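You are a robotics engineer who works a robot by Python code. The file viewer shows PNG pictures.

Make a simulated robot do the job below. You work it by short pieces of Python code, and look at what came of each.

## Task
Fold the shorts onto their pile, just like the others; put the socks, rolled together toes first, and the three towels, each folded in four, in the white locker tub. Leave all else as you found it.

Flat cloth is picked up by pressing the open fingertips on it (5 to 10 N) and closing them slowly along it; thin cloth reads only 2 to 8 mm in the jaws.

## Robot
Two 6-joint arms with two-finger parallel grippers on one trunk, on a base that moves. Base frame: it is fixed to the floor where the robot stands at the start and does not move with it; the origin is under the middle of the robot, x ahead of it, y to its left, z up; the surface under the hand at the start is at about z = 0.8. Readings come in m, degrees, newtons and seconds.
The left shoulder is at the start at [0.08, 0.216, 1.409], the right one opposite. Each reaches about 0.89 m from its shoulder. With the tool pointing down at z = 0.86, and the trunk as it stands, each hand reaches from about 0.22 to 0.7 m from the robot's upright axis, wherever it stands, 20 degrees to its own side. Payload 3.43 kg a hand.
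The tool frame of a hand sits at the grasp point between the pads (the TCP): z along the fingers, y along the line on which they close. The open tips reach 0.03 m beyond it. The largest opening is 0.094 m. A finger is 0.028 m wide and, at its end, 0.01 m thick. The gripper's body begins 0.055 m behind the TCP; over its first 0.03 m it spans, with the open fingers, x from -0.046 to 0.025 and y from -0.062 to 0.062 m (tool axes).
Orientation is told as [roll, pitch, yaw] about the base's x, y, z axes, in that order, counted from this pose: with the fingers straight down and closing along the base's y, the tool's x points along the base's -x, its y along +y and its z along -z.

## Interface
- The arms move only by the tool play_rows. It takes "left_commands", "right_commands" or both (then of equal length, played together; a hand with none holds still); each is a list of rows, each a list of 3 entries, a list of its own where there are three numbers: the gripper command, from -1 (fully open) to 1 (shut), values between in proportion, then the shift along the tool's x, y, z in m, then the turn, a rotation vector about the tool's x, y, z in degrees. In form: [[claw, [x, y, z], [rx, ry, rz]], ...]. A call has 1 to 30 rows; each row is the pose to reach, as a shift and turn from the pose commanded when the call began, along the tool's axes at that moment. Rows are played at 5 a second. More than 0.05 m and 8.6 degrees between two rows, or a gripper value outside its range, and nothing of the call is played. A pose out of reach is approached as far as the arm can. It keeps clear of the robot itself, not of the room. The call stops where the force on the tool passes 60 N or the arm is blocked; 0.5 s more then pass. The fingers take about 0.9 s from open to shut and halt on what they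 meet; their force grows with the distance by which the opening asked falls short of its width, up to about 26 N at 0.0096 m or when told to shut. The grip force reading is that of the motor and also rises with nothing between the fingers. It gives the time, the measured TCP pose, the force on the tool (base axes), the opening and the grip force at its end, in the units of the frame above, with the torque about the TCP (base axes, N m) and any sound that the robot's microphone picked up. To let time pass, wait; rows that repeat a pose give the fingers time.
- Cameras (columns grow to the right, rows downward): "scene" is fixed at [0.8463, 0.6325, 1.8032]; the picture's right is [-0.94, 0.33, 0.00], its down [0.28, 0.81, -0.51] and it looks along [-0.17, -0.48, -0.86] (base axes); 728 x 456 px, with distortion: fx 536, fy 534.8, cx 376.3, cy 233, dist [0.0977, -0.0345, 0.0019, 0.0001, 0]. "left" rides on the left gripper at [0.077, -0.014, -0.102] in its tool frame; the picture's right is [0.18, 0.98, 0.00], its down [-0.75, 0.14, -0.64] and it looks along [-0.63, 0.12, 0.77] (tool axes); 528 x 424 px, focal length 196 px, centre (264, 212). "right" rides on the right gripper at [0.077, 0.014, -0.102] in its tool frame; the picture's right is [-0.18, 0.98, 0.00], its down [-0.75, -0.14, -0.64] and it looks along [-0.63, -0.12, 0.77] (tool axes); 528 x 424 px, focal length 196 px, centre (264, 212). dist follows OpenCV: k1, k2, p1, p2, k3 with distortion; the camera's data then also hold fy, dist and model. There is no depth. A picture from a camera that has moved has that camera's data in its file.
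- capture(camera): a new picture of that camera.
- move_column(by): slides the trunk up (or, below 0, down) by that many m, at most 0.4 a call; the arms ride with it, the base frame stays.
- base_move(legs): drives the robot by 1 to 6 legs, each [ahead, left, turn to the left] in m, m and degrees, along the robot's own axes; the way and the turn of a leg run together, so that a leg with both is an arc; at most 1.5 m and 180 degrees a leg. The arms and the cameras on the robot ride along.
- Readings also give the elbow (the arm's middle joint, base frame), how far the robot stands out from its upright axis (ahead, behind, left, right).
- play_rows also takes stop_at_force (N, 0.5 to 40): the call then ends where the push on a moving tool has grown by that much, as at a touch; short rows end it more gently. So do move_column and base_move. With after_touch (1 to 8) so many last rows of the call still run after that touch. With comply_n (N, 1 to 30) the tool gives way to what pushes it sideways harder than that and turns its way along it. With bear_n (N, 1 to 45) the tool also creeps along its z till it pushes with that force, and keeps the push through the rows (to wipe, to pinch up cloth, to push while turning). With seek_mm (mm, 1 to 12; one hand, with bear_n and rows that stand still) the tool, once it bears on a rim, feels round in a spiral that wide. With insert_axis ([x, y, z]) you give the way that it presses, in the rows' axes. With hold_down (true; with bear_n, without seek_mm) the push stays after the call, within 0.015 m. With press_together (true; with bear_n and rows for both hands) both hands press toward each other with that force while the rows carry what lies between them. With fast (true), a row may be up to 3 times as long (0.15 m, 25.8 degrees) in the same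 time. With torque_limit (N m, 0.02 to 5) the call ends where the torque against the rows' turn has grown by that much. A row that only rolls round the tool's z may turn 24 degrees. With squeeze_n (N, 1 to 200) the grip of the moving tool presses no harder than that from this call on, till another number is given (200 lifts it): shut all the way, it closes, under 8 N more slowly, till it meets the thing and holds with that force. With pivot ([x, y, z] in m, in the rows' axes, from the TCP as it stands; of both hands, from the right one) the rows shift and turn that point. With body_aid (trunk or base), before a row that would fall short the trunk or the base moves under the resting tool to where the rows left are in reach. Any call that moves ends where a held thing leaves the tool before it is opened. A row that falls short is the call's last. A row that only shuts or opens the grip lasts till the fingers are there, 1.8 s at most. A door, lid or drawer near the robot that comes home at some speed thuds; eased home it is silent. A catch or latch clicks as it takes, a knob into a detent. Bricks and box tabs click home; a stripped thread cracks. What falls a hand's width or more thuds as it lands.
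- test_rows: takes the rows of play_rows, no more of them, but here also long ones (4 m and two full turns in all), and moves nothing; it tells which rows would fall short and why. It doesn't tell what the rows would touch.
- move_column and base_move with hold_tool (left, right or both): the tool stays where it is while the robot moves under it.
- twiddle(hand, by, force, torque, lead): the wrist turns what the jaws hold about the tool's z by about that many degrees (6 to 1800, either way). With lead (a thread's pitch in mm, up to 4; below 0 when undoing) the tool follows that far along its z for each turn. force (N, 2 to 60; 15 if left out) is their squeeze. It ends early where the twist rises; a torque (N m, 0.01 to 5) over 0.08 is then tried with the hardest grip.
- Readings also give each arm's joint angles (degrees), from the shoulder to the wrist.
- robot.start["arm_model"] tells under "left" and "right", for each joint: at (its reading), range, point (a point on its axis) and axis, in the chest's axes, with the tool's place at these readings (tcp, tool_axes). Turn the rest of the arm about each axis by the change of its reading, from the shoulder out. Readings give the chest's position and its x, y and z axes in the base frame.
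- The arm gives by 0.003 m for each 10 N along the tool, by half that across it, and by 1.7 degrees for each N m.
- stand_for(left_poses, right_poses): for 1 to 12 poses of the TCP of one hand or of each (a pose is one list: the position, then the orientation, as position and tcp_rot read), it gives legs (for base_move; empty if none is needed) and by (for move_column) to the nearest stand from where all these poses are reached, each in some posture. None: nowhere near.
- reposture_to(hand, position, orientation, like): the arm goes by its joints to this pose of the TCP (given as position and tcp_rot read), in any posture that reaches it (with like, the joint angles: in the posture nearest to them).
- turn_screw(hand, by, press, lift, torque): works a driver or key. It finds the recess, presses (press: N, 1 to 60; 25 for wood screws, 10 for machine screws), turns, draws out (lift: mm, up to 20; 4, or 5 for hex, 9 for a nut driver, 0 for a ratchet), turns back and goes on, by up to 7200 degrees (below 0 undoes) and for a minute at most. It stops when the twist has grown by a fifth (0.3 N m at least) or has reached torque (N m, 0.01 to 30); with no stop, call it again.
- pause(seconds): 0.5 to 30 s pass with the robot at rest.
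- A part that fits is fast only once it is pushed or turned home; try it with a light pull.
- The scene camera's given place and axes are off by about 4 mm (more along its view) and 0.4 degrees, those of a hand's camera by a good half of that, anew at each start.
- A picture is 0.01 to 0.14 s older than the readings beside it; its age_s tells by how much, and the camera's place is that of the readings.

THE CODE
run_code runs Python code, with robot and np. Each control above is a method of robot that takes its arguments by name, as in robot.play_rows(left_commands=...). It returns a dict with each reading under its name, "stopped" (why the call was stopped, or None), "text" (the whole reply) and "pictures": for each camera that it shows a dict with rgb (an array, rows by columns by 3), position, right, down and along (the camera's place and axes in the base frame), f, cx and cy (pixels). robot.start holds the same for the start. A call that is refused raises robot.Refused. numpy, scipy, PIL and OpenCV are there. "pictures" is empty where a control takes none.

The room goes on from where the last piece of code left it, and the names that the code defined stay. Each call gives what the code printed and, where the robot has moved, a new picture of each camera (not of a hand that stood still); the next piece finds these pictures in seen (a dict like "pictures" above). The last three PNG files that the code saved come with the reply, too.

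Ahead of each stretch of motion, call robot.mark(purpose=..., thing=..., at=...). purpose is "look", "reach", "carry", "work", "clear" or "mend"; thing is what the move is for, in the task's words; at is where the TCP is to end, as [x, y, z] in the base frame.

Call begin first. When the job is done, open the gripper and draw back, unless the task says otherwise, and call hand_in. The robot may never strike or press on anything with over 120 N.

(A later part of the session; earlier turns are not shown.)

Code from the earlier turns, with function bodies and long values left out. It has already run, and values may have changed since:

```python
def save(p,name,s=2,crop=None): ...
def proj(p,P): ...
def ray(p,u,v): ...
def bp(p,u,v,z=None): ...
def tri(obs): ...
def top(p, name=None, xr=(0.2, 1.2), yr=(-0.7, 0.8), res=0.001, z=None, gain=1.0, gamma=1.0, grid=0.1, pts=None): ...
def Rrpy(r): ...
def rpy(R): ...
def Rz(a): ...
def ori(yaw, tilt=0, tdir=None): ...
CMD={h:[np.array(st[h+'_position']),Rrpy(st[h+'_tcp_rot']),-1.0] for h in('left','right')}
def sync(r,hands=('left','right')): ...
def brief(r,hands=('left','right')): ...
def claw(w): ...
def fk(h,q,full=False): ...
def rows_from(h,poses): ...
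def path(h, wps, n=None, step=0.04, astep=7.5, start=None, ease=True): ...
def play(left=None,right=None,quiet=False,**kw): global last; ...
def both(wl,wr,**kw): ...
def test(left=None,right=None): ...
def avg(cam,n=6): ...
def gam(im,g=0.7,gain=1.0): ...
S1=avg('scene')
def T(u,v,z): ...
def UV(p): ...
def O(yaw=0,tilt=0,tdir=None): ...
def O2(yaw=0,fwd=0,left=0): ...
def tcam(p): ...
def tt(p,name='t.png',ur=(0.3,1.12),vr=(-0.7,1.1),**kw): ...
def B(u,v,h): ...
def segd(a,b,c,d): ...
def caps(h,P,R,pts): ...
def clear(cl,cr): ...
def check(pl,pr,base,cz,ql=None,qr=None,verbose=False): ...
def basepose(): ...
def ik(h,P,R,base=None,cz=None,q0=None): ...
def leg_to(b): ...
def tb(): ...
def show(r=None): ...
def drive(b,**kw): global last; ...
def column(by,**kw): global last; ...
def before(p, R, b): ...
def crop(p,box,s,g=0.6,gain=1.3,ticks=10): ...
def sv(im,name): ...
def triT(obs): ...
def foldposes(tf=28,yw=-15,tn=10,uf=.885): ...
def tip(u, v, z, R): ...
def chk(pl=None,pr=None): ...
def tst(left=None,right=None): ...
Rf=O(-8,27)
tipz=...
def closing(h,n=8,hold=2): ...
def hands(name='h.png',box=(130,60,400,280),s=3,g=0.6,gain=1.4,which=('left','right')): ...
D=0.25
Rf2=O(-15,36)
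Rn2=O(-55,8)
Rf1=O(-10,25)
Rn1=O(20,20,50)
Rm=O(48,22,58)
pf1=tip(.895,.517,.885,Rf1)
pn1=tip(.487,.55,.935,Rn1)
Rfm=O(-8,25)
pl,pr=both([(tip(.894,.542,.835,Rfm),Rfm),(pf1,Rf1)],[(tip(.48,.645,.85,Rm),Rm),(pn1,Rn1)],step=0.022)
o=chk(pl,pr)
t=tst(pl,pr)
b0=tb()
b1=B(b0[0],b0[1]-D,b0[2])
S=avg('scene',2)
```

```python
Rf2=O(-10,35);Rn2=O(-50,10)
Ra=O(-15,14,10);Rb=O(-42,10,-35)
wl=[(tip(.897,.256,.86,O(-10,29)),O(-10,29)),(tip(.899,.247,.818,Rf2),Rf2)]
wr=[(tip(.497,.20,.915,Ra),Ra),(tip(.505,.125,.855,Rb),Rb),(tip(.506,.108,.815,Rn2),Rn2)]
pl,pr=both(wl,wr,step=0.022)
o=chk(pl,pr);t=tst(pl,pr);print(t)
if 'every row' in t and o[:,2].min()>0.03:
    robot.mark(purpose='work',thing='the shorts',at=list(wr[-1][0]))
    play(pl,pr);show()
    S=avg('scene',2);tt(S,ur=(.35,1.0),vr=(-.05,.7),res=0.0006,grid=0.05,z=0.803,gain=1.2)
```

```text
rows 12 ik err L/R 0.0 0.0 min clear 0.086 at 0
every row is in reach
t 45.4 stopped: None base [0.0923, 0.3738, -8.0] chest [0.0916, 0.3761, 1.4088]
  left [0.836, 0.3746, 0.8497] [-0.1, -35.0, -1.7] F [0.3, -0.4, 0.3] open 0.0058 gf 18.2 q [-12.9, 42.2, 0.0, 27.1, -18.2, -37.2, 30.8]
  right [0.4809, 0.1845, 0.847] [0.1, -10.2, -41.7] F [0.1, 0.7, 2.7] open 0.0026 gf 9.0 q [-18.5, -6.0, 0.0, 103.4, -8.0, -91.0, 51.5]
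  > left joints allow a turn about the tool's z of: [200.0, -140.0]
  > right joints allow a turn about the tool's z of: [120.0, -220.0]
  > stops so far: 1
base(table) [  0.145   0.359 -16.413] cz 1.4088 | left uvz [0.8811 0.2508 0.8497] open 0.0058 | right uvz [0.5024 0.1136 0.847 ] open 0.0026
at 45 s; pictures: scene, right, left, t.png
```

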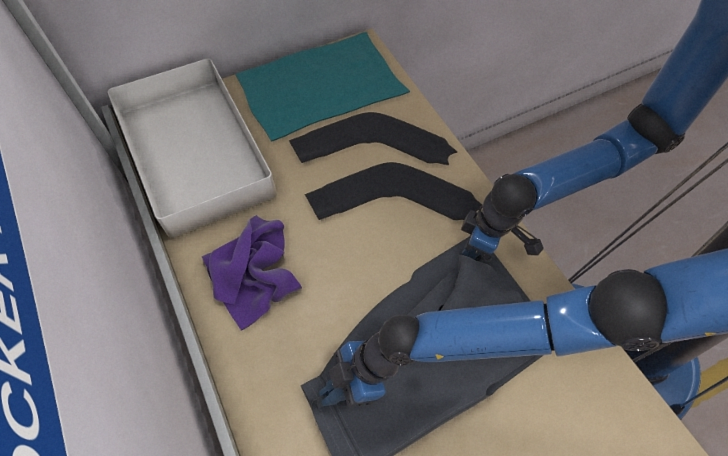

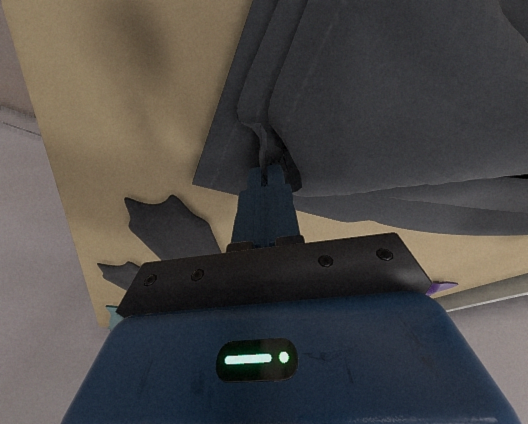

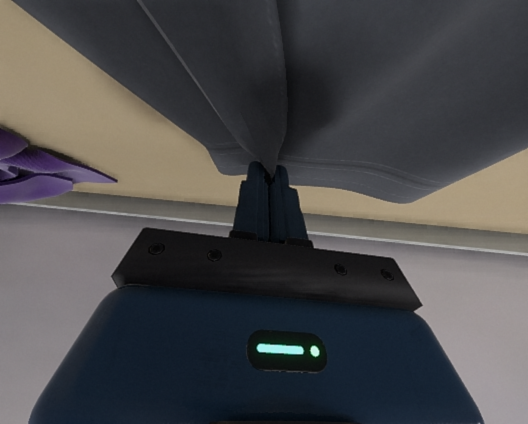

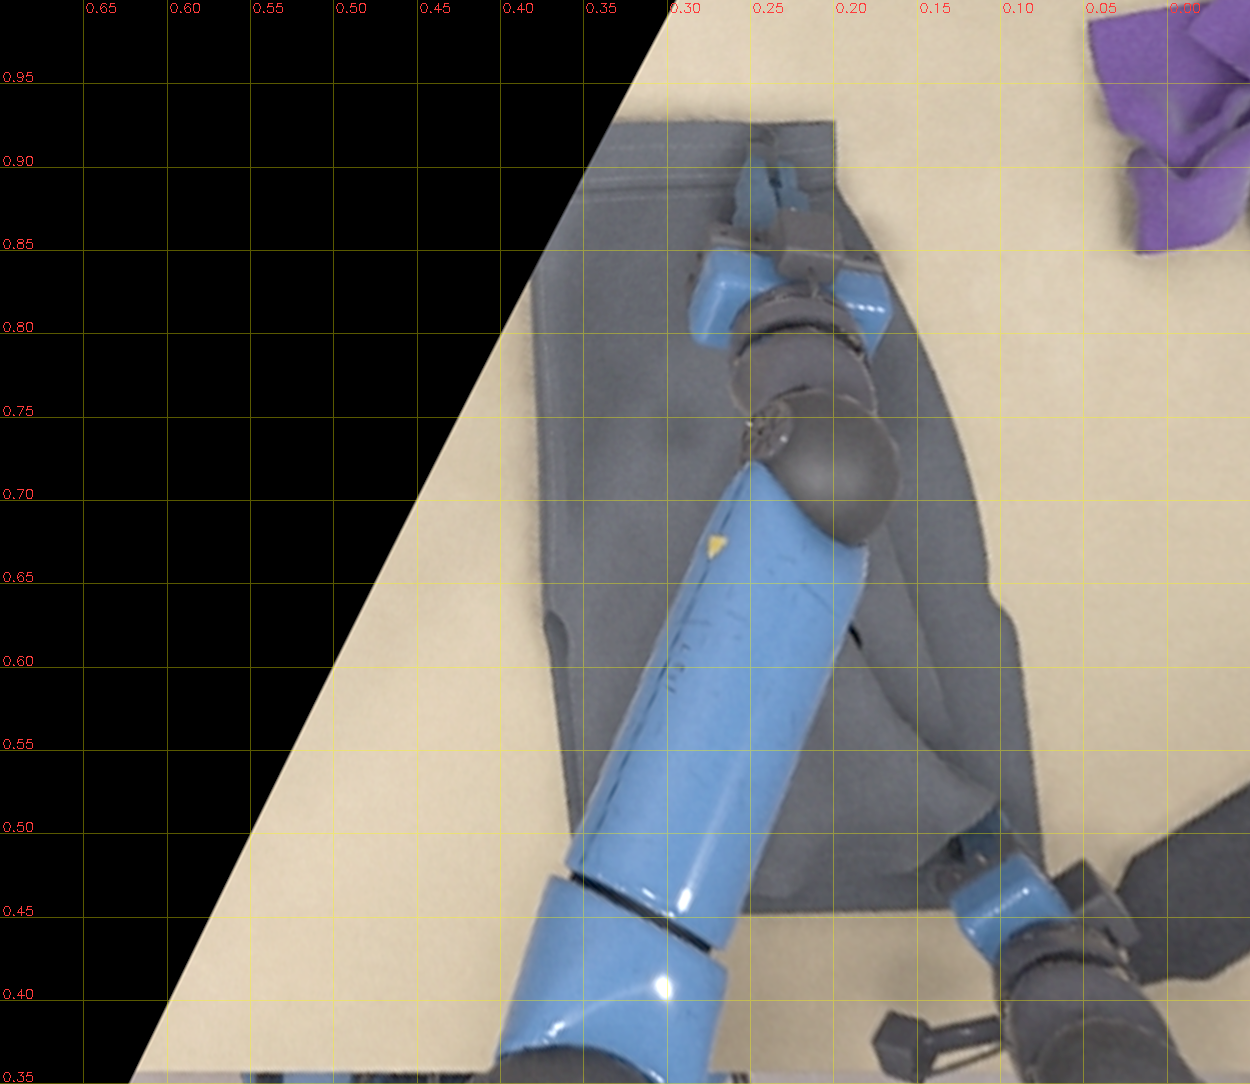

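```python
def hold(h,c,n=1): return [(CMD[h][0].copy(),CMD[h][1],c)]*n
def after(h,rows,wps,**kw): return rows+path(h,wps,start=rows[-1],**kw)
wo=claw(.06)
def release(h,dirv,wo=wo,lift=0.012):
    p,R,c=CMD[h];d=T(*dirv,0)
    return [(p+d*f+np.array([0,0,lift*g]),R,wo) for f,g in((.05,.05),(.2,.15),(.45,.35),(.75,.65),(1,1))]
rl=release('left',(0,-.012));rr=release('right',(-.008,-.008))
pl=after('left',rl,[(rl[-1][0]+T(-.02,0,.05),O(-10,28)),(T(.62,.44,.97),O(-25,8))])
pr=after('right',rr,[(rr[-1][0]+T(0,0,.05),O(-40,8)),(T(.55,.02,.97),O(15,8))])
o=chk(pl,pr);t=tst(pl,pr);print(t)
if 'every row' in t and o[:,2].min()>0.03:
    robot.mark(purpose='clear',thing='the shorts',at=list(pl[-1][0]))
    play(pl,pr);show()
    S=avg('scene',3);tt(S,ur=(.35,1.0),vr=(-.05,.7),res=0.0006,grid=0.05,z=0.803,gain=1.2)
```

```text
rows 16 ik err L/R 0.0 0.0 min clear 0.157 at 0
every row is in reach
t 50.3 stopped: None base [0.0923, 0.3739, -8.0] chest [0.092, 0.3761, 1.4088]
  left [0.5498, 0.5255, 0.9701] [0.0, -8.0, -16.8] F [1.9, 1.2, 0.4] open 0.0597 gf 0.1 q [0.3, -1.0, 0.0, 121.1, 1.4, -112.2, -8.3]
  right [0.5411, 0.0995, 0.9704] [0.2, -7.9, 23.4] F [-1.0, 0.8, 0.2] open 0.0595 gf 0.1 q [1.5, 7.5, 0.0, 111.1, 4.8, -111.9, -31.0]
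  > left joints allow a turn about the tool's z of: [160.0, -180.0]
  > right joints allow a turn about the tool's z of: [200.0, -140.0]
  > stops so far: 1
base(table) [  0.145   0.359 -16.413] cz 1.4088 | left uvz [0.6195 0.4412 0.9701] open 0.0597 | right uvz [0.5498 0.0208 0.9704] open 0.0595
at 50 s; pictures: scene, right, left, t.png
```

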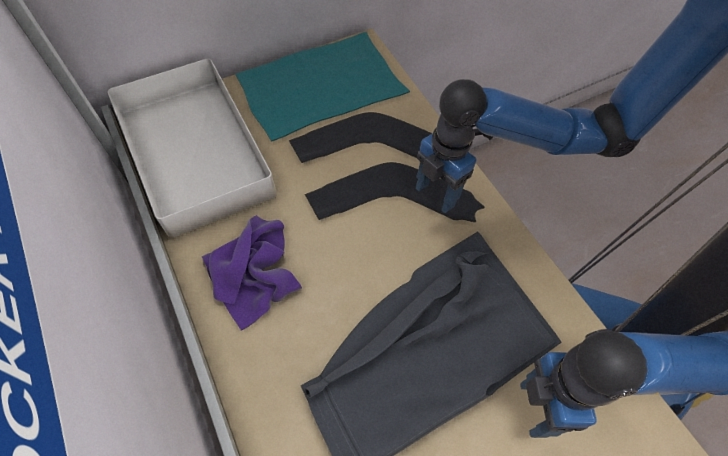

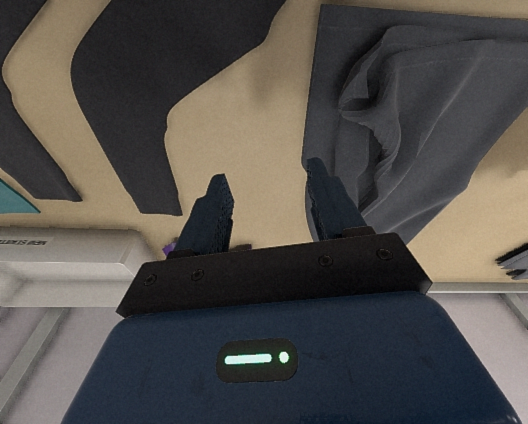

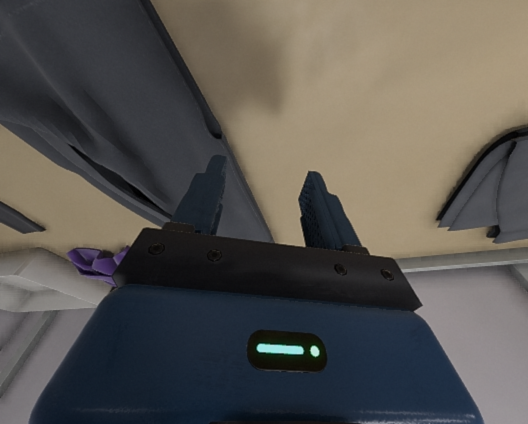

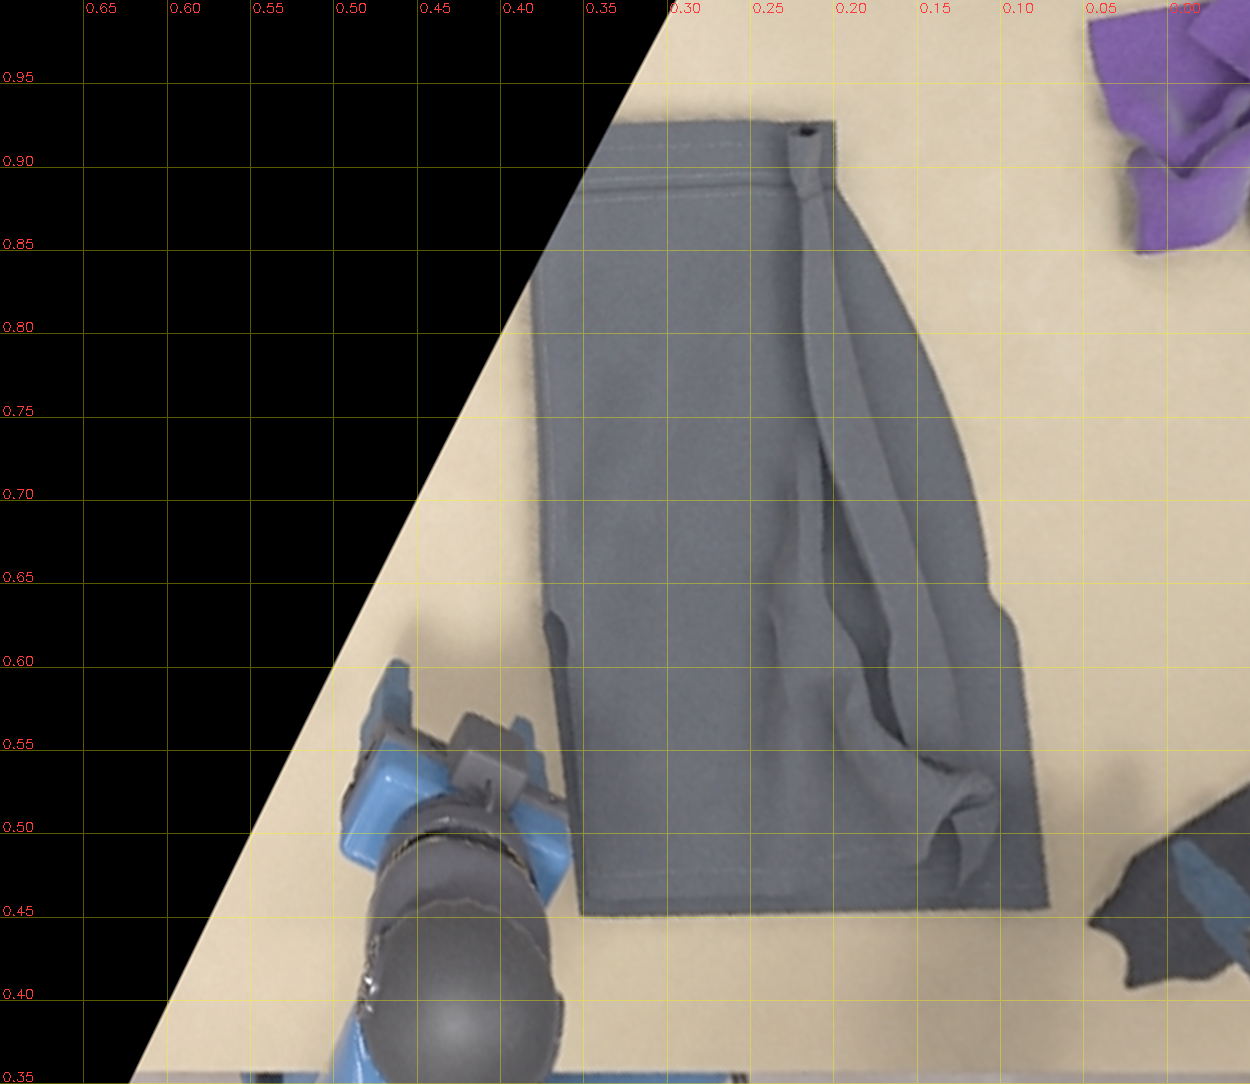

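```python
S=avg('scene',8);Rr=avg('right',8);Ll=avg('left',6)
def enh(p,box,s,lo=None,hi=None,ticks=10):
    im=p['rgb'][box[1]:box[3],box[0]:box[2]].astype(float)
    lo=0 if lo is None else lo;hi=255 if hi is None else hi
    q={'rgb':np.clip((p['rgb'].astype(float)-lo)/(hi-lo)*255,0,255)}
    return crop(q,box,s,1.0,1.0,ticks)
sv(enh(S,(290,220,530,420),6,25,100),'a.png');sv(enh(Rr,(290,0,480,245),5,20,100),'b.png');sv(enh(Ll,(0,60,220,240),6,20,100),'c.png')
```

```text
at 50 s; pictures: a.png, b.png, c.png
```

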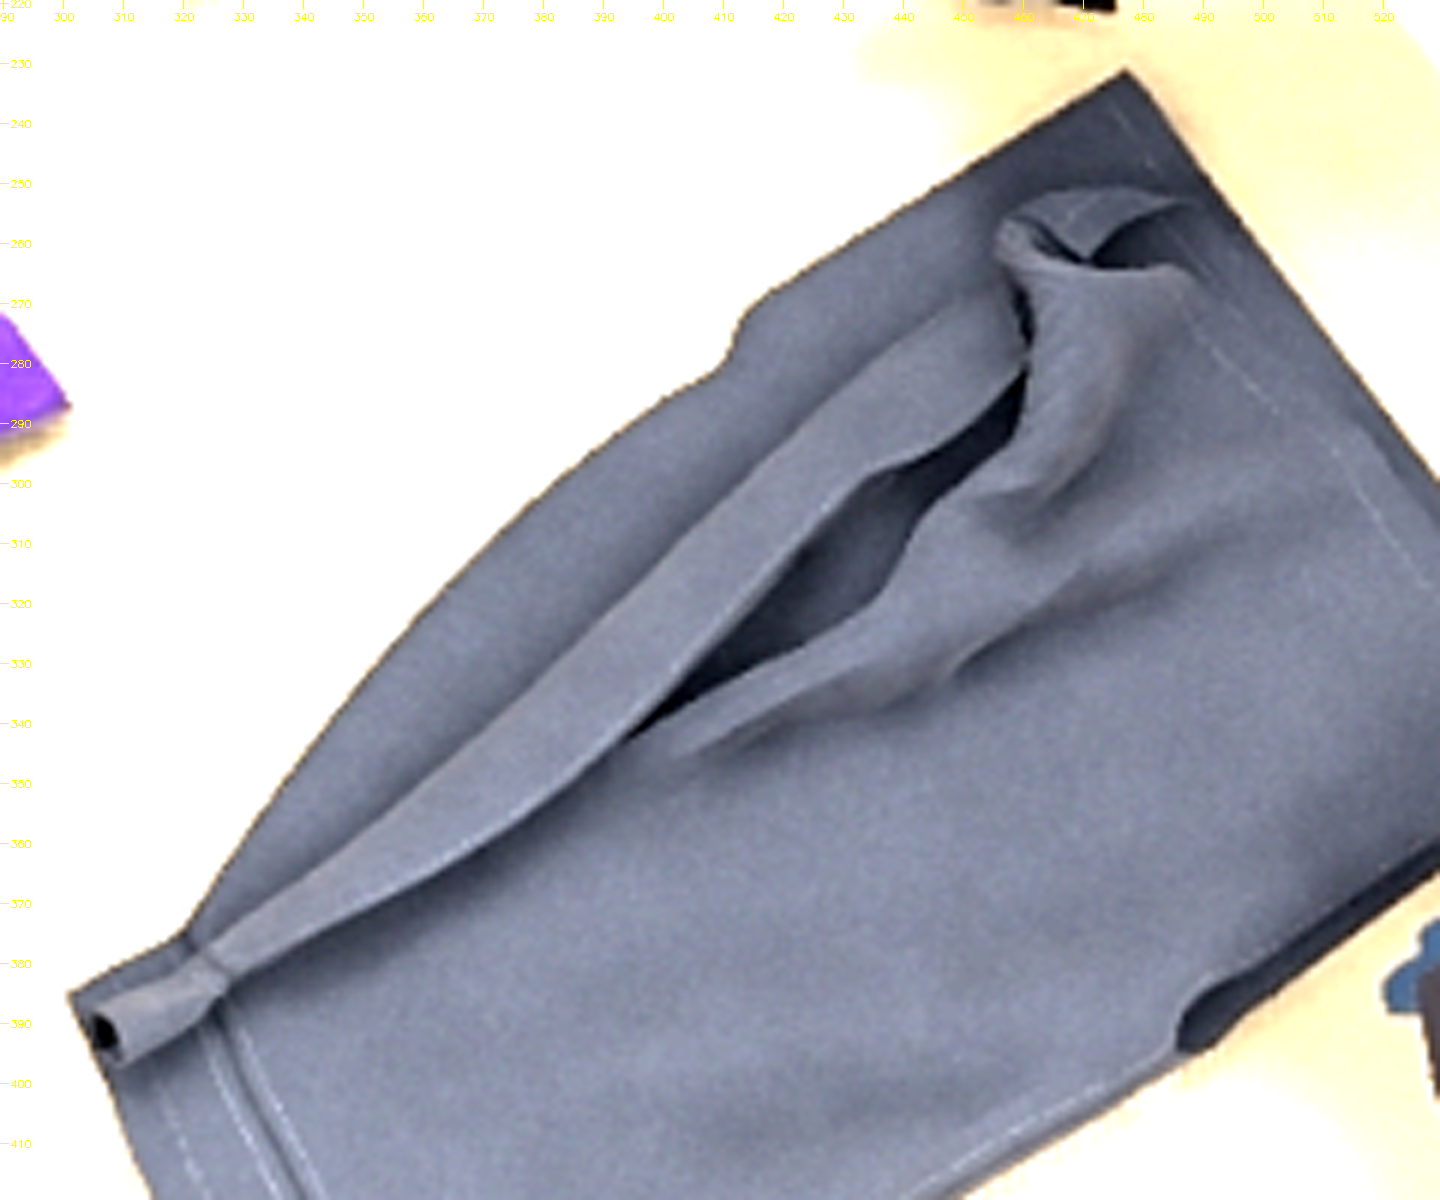

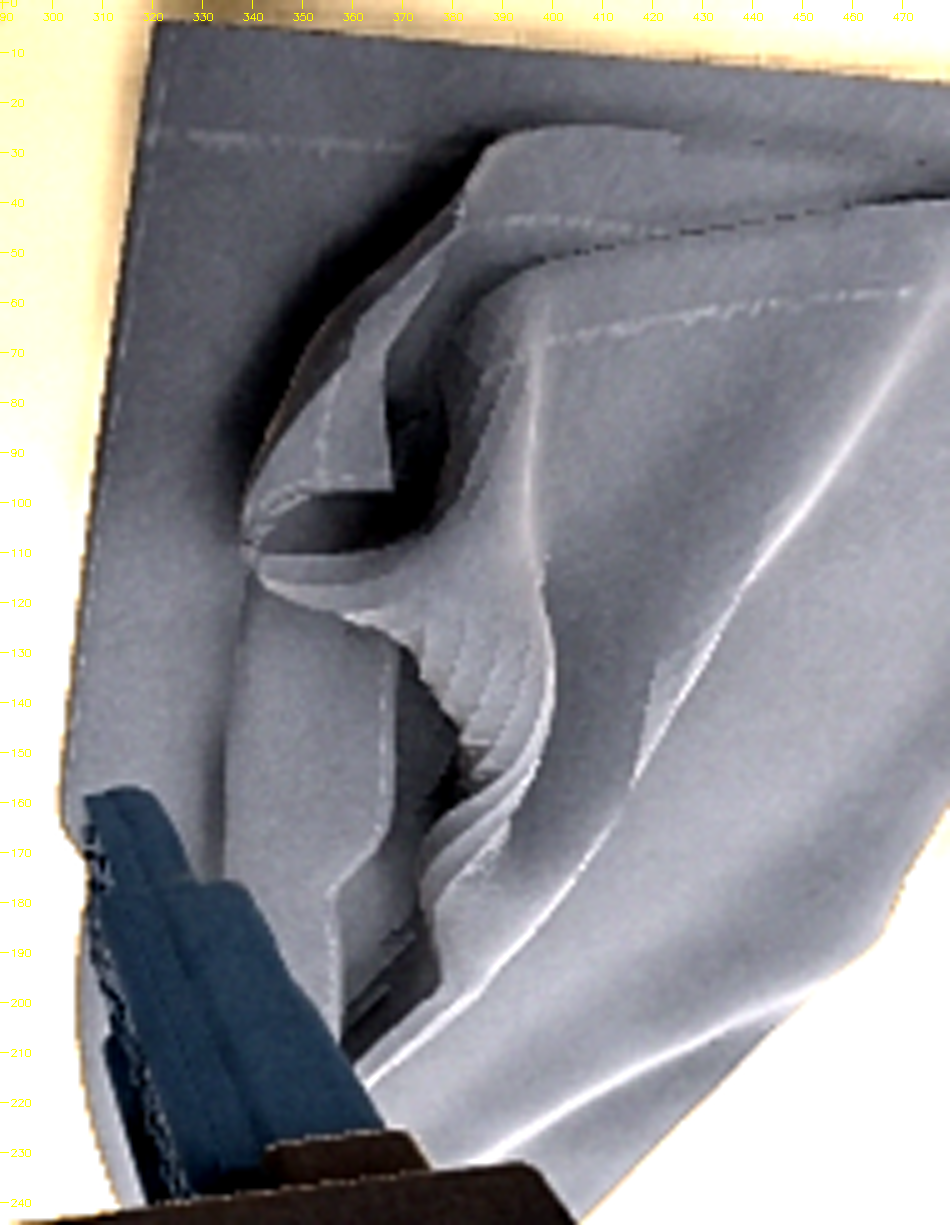

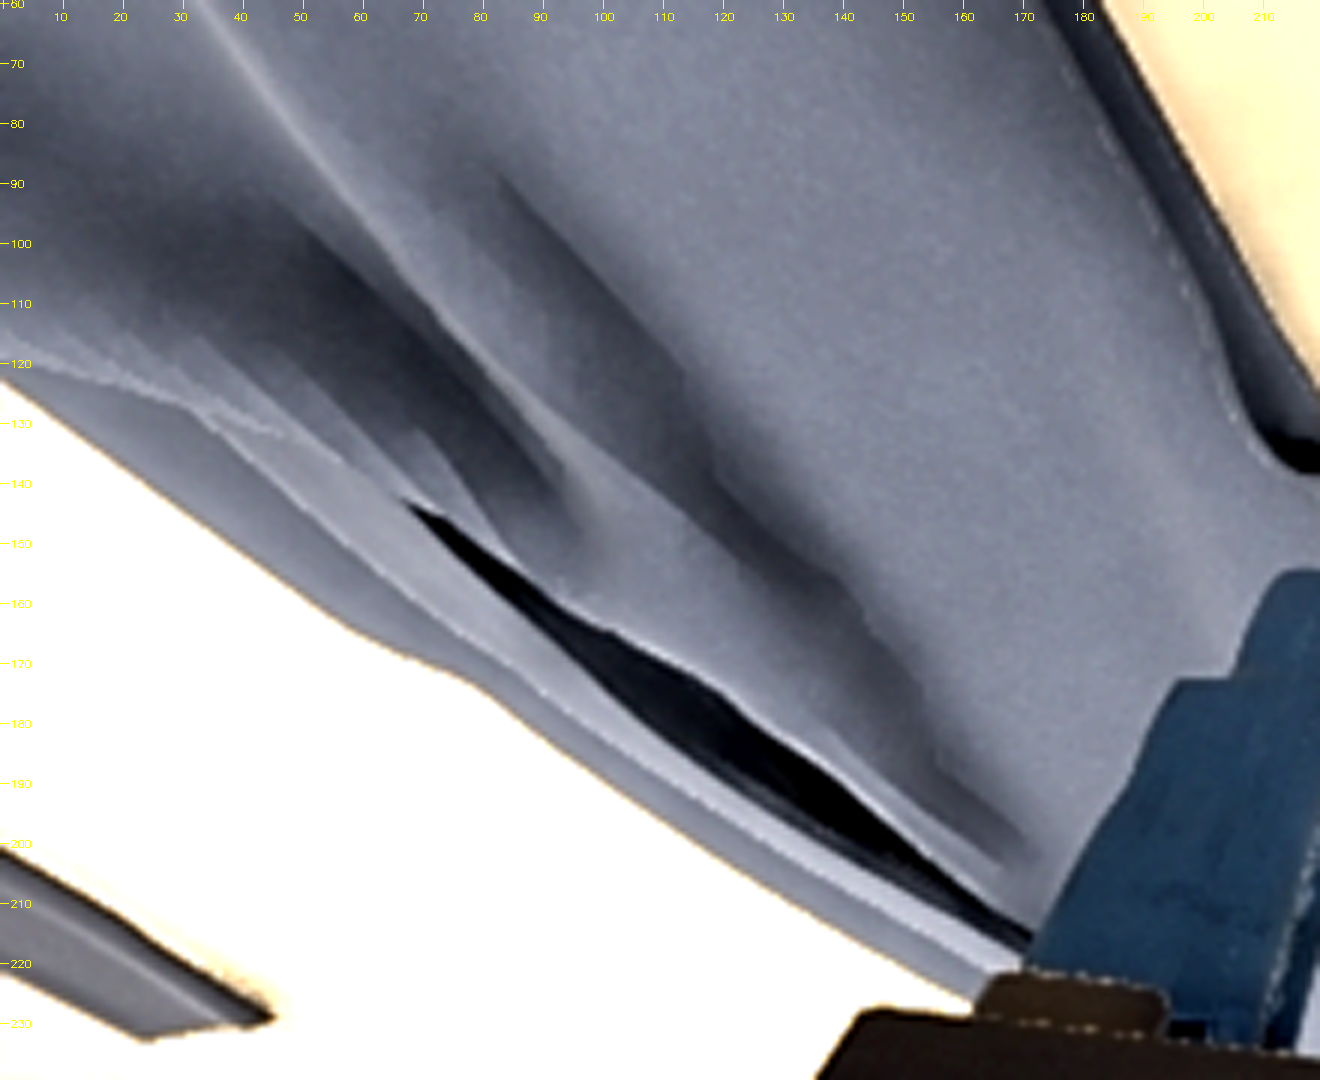

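```python
print('corner',triT([(Rr,367,97.5),(S,470,262.5)]),'kink',triT([(Rr,357,179),(S,433,299.5)]),triT([(Rr,367,164),(S,442,296)]))
print('hem fold',triT([(Rr,340,110),(S,456,257)]))
sv(crop(S,(540,120,728,380),5,0.6,1.3),'a.png')
print(basepose())
```

```text
corner (array([0.5227, 0.1364, 0.8268]), [0.0018, 0.0018]) kink (array([0.6318, 0.173 , 0.8282]), [0.0014, 0.0014]) (array([0.609 , 0.1758, 0.8252]), [0.0016, 0.0016])
hem fold (array([0.5392, 0.1119, 0.8241]), [0.0007, 0.0007])
[0.092, 0.3761, -8.163322931656507]
at 50 s; pictures: a.png
```

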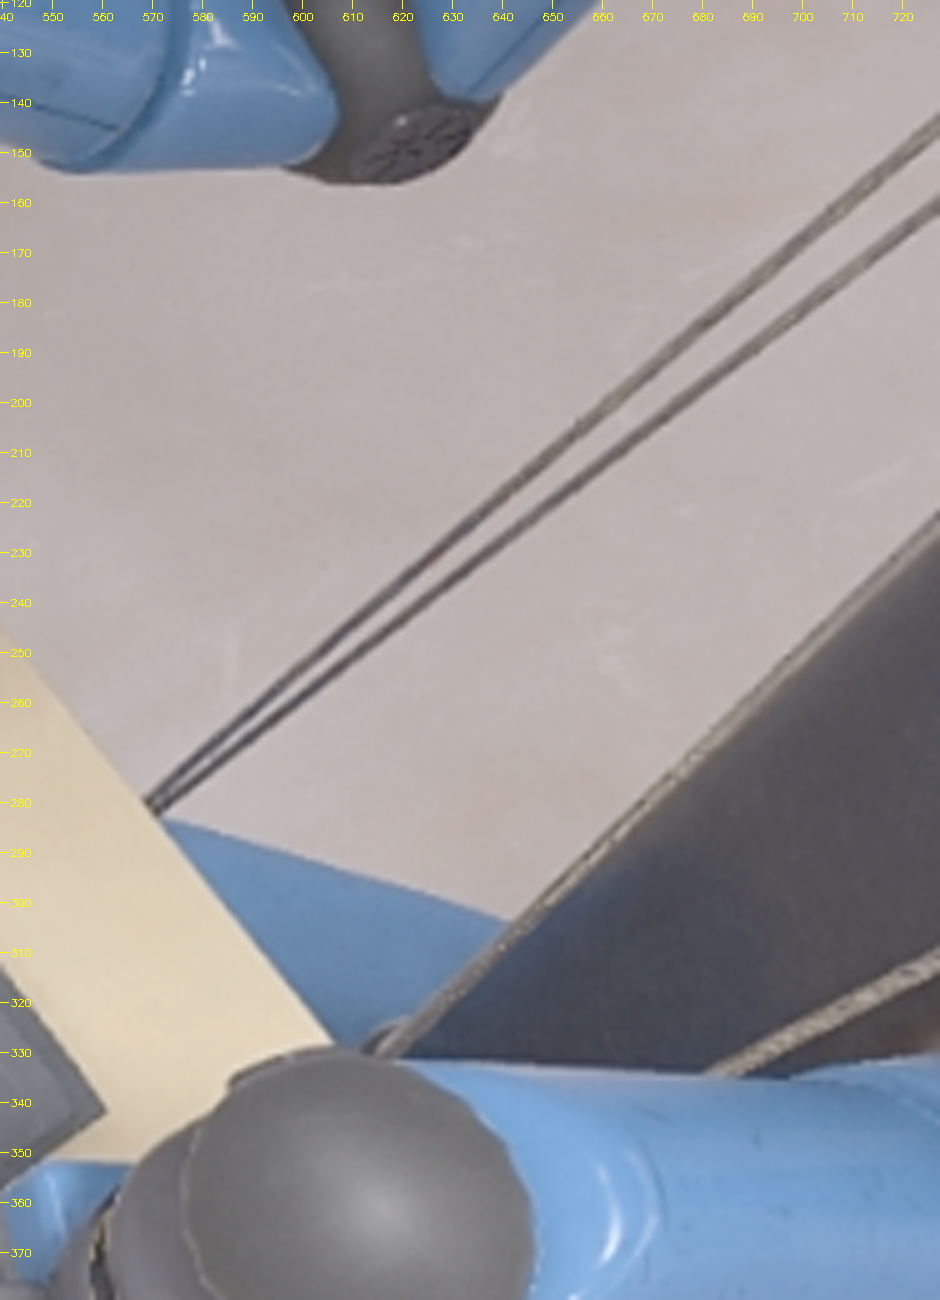

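```python
def plane(p,b,a1,a2):
    M=Rz(-b[2]);c=M@(p['position']-[b[0],b[1],0]);n=M@np.cross(ray(p,*a1),ray(p,*a2));n/=np.linalg.norm(n);return n,n@c
f=lambda x,y:(440+x/3.5,y/3.5)
L_1=dict(A=(f(237,700),f(700,0)),Bb=(f(240,703),f(775,0)),C=(f(355,850),f(860,0)),Dd=(f(385,880),f(1008,215)))
L_2=dict(A=((569,280),(728,142)),Bb=((571,282),(728,159)),C=((616,330),(728,222)),Dd=((683,334),(728,311)))
for k in L_1:
    n1,d1=plane(S1,[0,0,0],*L_1[k]);n2,d2=plane(S,basepose(),*L_2[k])
    print(k,[np.linalg.solve(np.array([n1,n2,[0,0,1]]),[d1,d2,z]).round(3) for z in(.3,.8,1.1)])
```

```text
A [array([ 0.115, -0.173,  0.3  ]), array([ 0.045, -0.145,  0.8  ]), array([ 0.003, -0.128,  1.1  ])]
Bb [array([ 0.112, -0.173,  0.3  ]), array([-0.02 , -0.161,  0.8  ]), array([-0.099, -0.155,  1.1  ])]
C [array([0.167, 0.072, 0.3  ]), array([0.077, 0.016, 0.8  ]), array([ 0.024, -0.019,  1.1  ])]
Dd [array([0.186, 0.097, 0.3  ]), array([0.08 , 0.109, 0.8  ]), array([0.016, 0.116, 1.1  ])]
at 50 s; pictures: none, as the robot has not moved
```

```python
b=B(.19,.28,0)
RL=O(-89,0);RR=O(80,0)
print(check([(tip(.656,.345,.805,RL),RL)],[(tip(.585,.235,.807,RR),RR)],b,1.4088,verbose=True))
print(check([(tip(.656,.345,.805,RL),RL)],[(tip(.79,.24,.807,O(100,0)),O(100,0))],b,1.4088,verbose=True))
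for tl in(10,20):
    RL2=O(-89,tl,-89);RR2=O(80,tl,80)
    print(tl,check([(tip(.656,.345,.805,RL2),RL2)],[(tip(.585,.25,.807,RR2),RR2)],b,1.4088))
    RR2=O(100,tl,100)
    print(tl,check([(tip(.656,.345,.805,RL2),RL2)],[(tip(.78,.25,.807,RR2),RR2)],b,1.4088))
```

```text
0.0 0.0 0.021 [-21.3   9.3   0.   84.2   0.  -93.5 -67.7] [-28.4   0.3   0.   95.5   0.  -95.8 -51.6] elbows [0.36 0.46 1.06] [0.3  0.08 1.05]
[(0.0, 0.0, np.float64(0.021))]
0.0 0.0 0.041 [-21.3   9.3   0.   84.2   0.  -93.5 -67.7] [-18.7  36.3   0.   42.7  -0.  -79.  -81.3] elbows [0.36 0.46 1.06] [0.5  0.14 1.14]
[(0.0, 0.0, np.float64(0.041))]
10 [(0.0, 0.0, np.float64(0.039))]
10 [(0.0, 0.0, np.float64(0.072))]
20 [(0.0, 0.0, np.float64(0.07))]
20 [(0.0, 0.0, np.float64(0.099))]
at 50 s; pictures: none, as the robot has not moved
```

```python
RL=O(-89,18,-89);RR=O(76,18,76)
robot.mark(purpose='mend',thing='the shorts',at=list(tip(.656,.345,.805,RL)))
drive(b)
pl,pr=both([(tip(.656,.36,.86,O(-75,16,-75)),O(-75,16,-75)),(tip(.656,.347,.81,RL),RL)],[(tip(.60,.22,.89,O(66,16,66)),O(66,16,66),-1),(tip(.592,.255,.835,RR),RR)])
o=chk(pl,pr);t=tst(pl,pr);print(t)
if 'every row' in t and o[:,2].min()>0.03:
    play(pl,pr)
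    play(left=hold('left',CMD['left'][2],6),bear_n=6);show();print(tipz('left'),tipz('right'))
```

```text
t 52.2 stopped: None base [0.1505, 0.3068, 8.3] chest [0.1488, 0.3045, 1.4088]
  left [0.5462, 0.5768, 0.9699] [0.0, -7.9, -0.4] F [0.7, -0.6, -1.2] open 0.0597 gf 0.0 q [0.2, -0.9, 0.0, 121.1, 1.3, -112.2, -8.3]
  right [0.6571, 0.1657, 0.9699] [0.0, -8.0, 39.7] F [0.2, 0.4, 0.9] open 0.0595 gf 0.0 q [1.3, 7.3, 0.0, 111.3, 4.6, -111.7, -30.9]
  > stops so far: 1
base(table) [ 0.191  0.28  -0.087] cz 1.4088 | left uvz [0.6233 0.4925 0.9699] open 0.0597 | right uvz [0.6741 0.0697 0.9699] open 0.0595
rows 12 ik err L/R 0.0 0.0 min clear 0.06 at 11
every row is in reach
t 55.1 stopped: None base [0.1504, 0.3068, 8.3] chest [0.1476, 0.3051, 1.4088]
  left [0.5968, 0.4476, 0.8425] [0.2, -18.2, -80.9] F [-0.3, -0.5, 2.3] open 0.0597 gf 0.1 q [-11.0, 5.4, 0.0, 88.7, 17.7, -90.0, -77.4]
  right [0.5479, 0.3287, 0.8673] [0.0, -18.0, 84.4] F [-0.2, -0.6, 2.0] open 0.0915 gf 0.1 q [-21.6, -4.5, 0.0, 104.3, 14.6, -89.2, -53.5]
  > left joints allow a turn about the tool's z of: [90.0, -250.0]
  > right joints allow a turn about the tool's z of: [220.0, -110.0]
  > stops so far: 1
t 56.5 stopped: None base [0.1503, 0.3068, 8.3] chest [0.1471, 0.3049, 1.4088]
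  left [0.5971, 0.4454, 0.8389] [0.4, -18.1, -80.8] F [-0.5, -0.5, 4.4] open 0.0597 gf 0.0 q [-11.4, 5.4, 0.0, 88.0, 17.6, -89.1, -77.2]
  > left joints allow a turn about the tool's z of: [90.0, -250.0]
  > stops so far: 1
base(table) [ 0.189  0.281 -0.081] cz 1.4088 | left uvz [0.6548 0.3551 0.8389] open 0.0597 | right uvz [0.5891 0.2464 0.8678] open 0.0915
[0.6552 0.3458 0.8067] [0.5913 0.2554 0.8356]
at 56 s; pictures: scene, right, left
```

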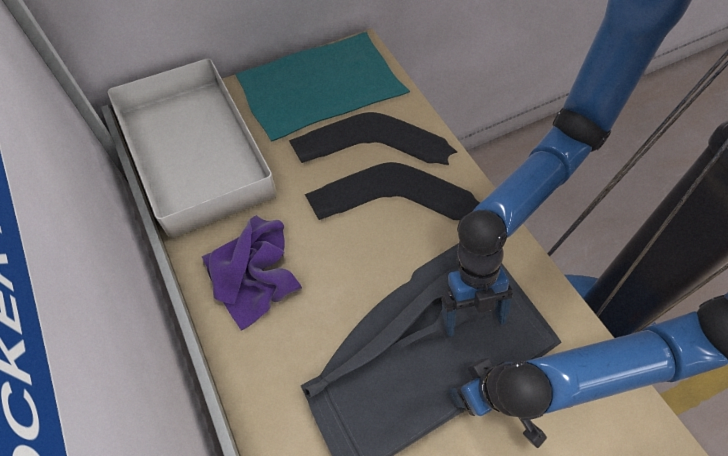

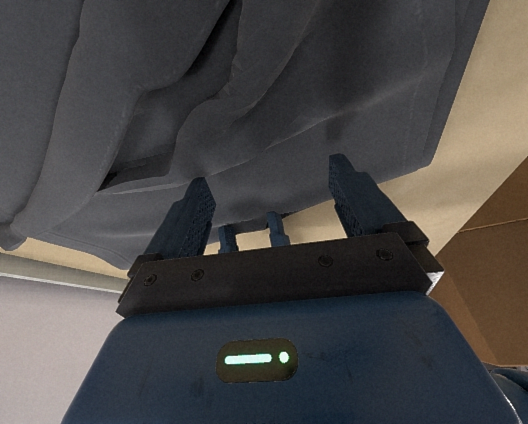

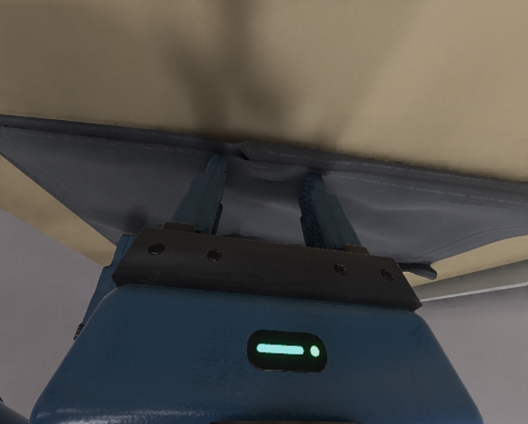

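```python
zs=0.8078
pr=path('right',[(tip(.589,.248,zs+.002,RR),RR),(tip(.584,.23,zs,RR),RR),(tip(.535,.065,zs-.001,RR),RR),(tip(.53,.04,.83,RR),RR),(tip(.58,-.01,.90,RR),RR)],step=0.016)
t=tst(None,pr);print(t,len(pr))
if 'every row' in t:
    robot.mark(purpose='mend',thing='the shorts',at=list(pr[-1][0]))
    play(right=pr);show()
    S=avg('scene',4);sv(enh(S,(290,220,570,456),5,25,100),'a.png')
```

```text
every row is in reach 22
t 61.2 stopped: None base [0.1503, 0.3068, 8.3] chest [0.1474, 0.3047, 1.4088]
  right [0.574, 0.0641, 0.933] [0.0, -18.1, 84.3] F [-0.9, 1.6, -0.3] open 0.0915 gf 0.0 q [26.3, -3.0, 0.0, 114.7, 19.4, -114.5, -94.8]
  > right joints allow a turn about the tool's z of: [260.0, -70.0]
  > stops so far: 1
base(table) [ 0.19   0.28  -0.081] cz 1.4088 | left uvz [0.6549 0.3549 0.8387] open 0.0597 | right uvz [ 0.5773 -0.0189  0.933 ] open 0.0915
at 61 s; pictures: scene, right, a.png
```

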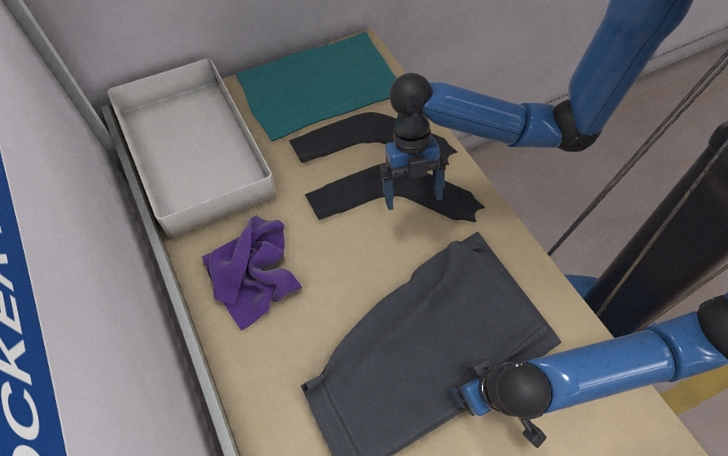

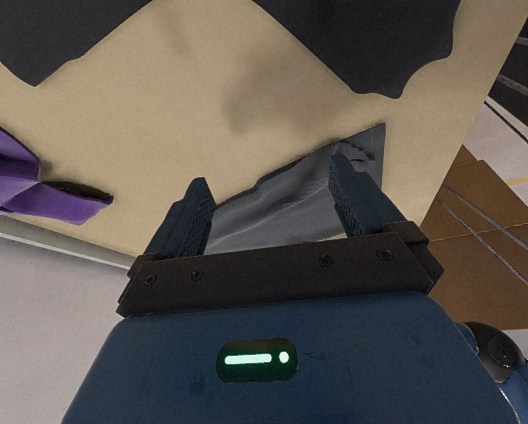

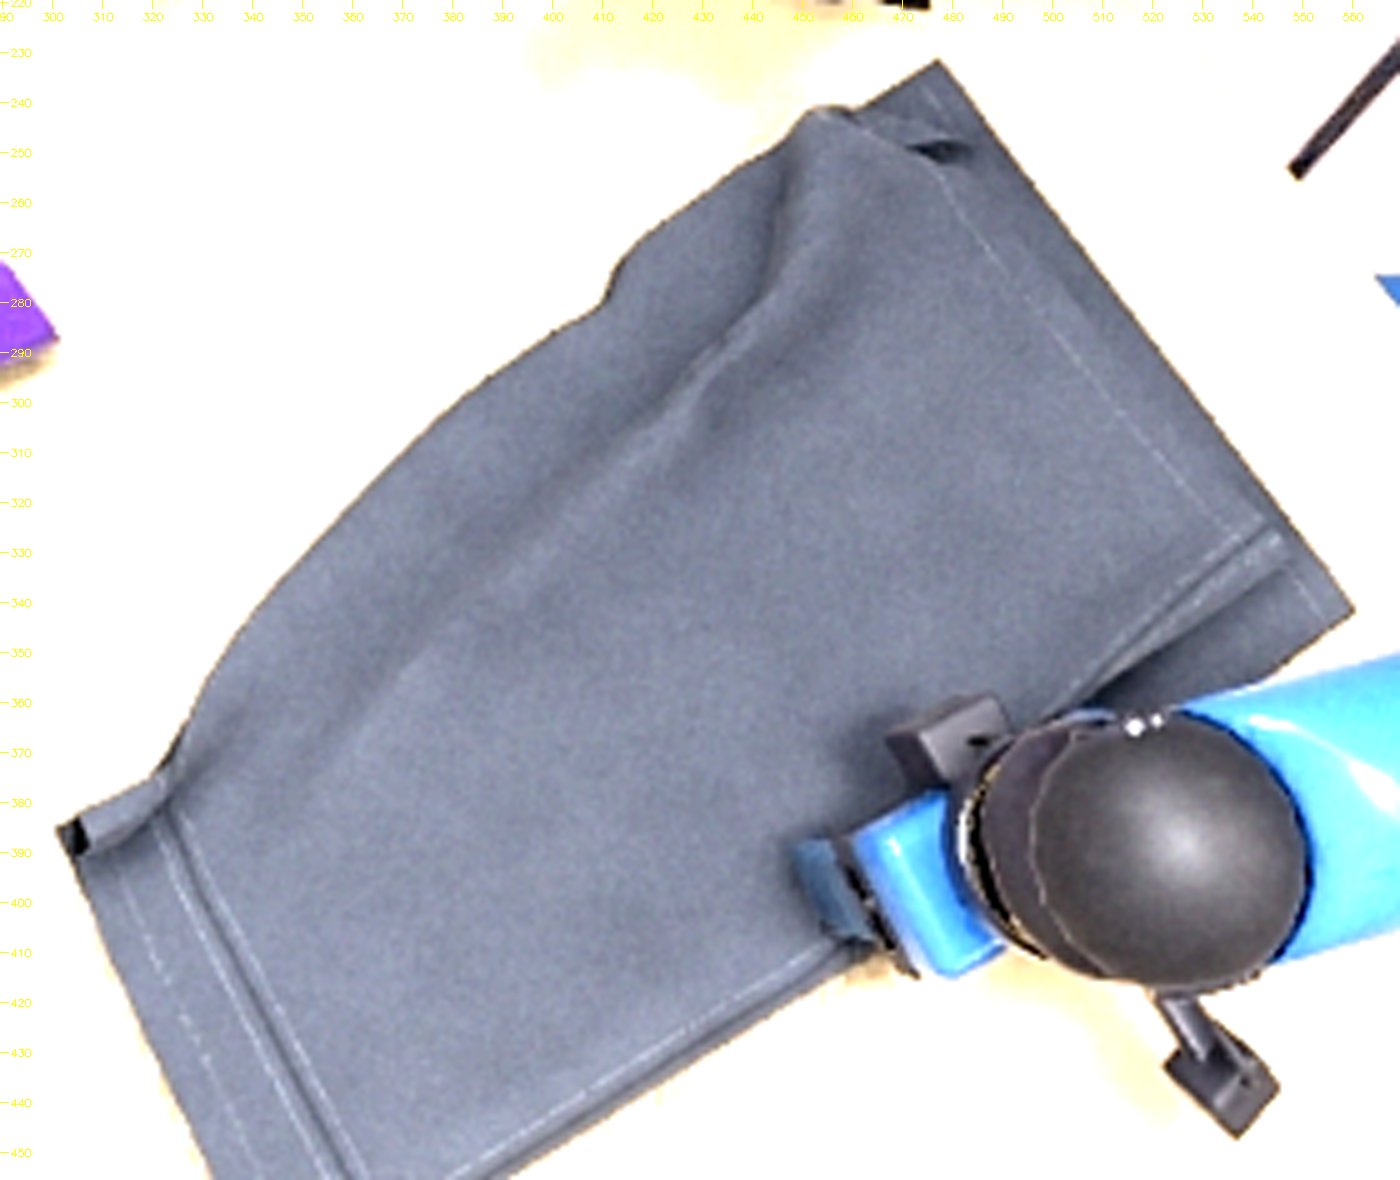

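```python
S=avg('scene',10);Rr=avg('right',10)
sv(enh(S,(420,220,510,300),12,35,95),'a.png');sv(enh(Rr,(270,110,400,220),9,30,110),'b.png')
im=tt(S,None,ur=(.42,.62),vr=(.03,.25),res=0.00025,grid=0.02,z=0.81,gain=2.6,gamma=1.5);sv(im,'c.png')
```

```text
at 61 s; pictures: a.png, b.png, c.png
```

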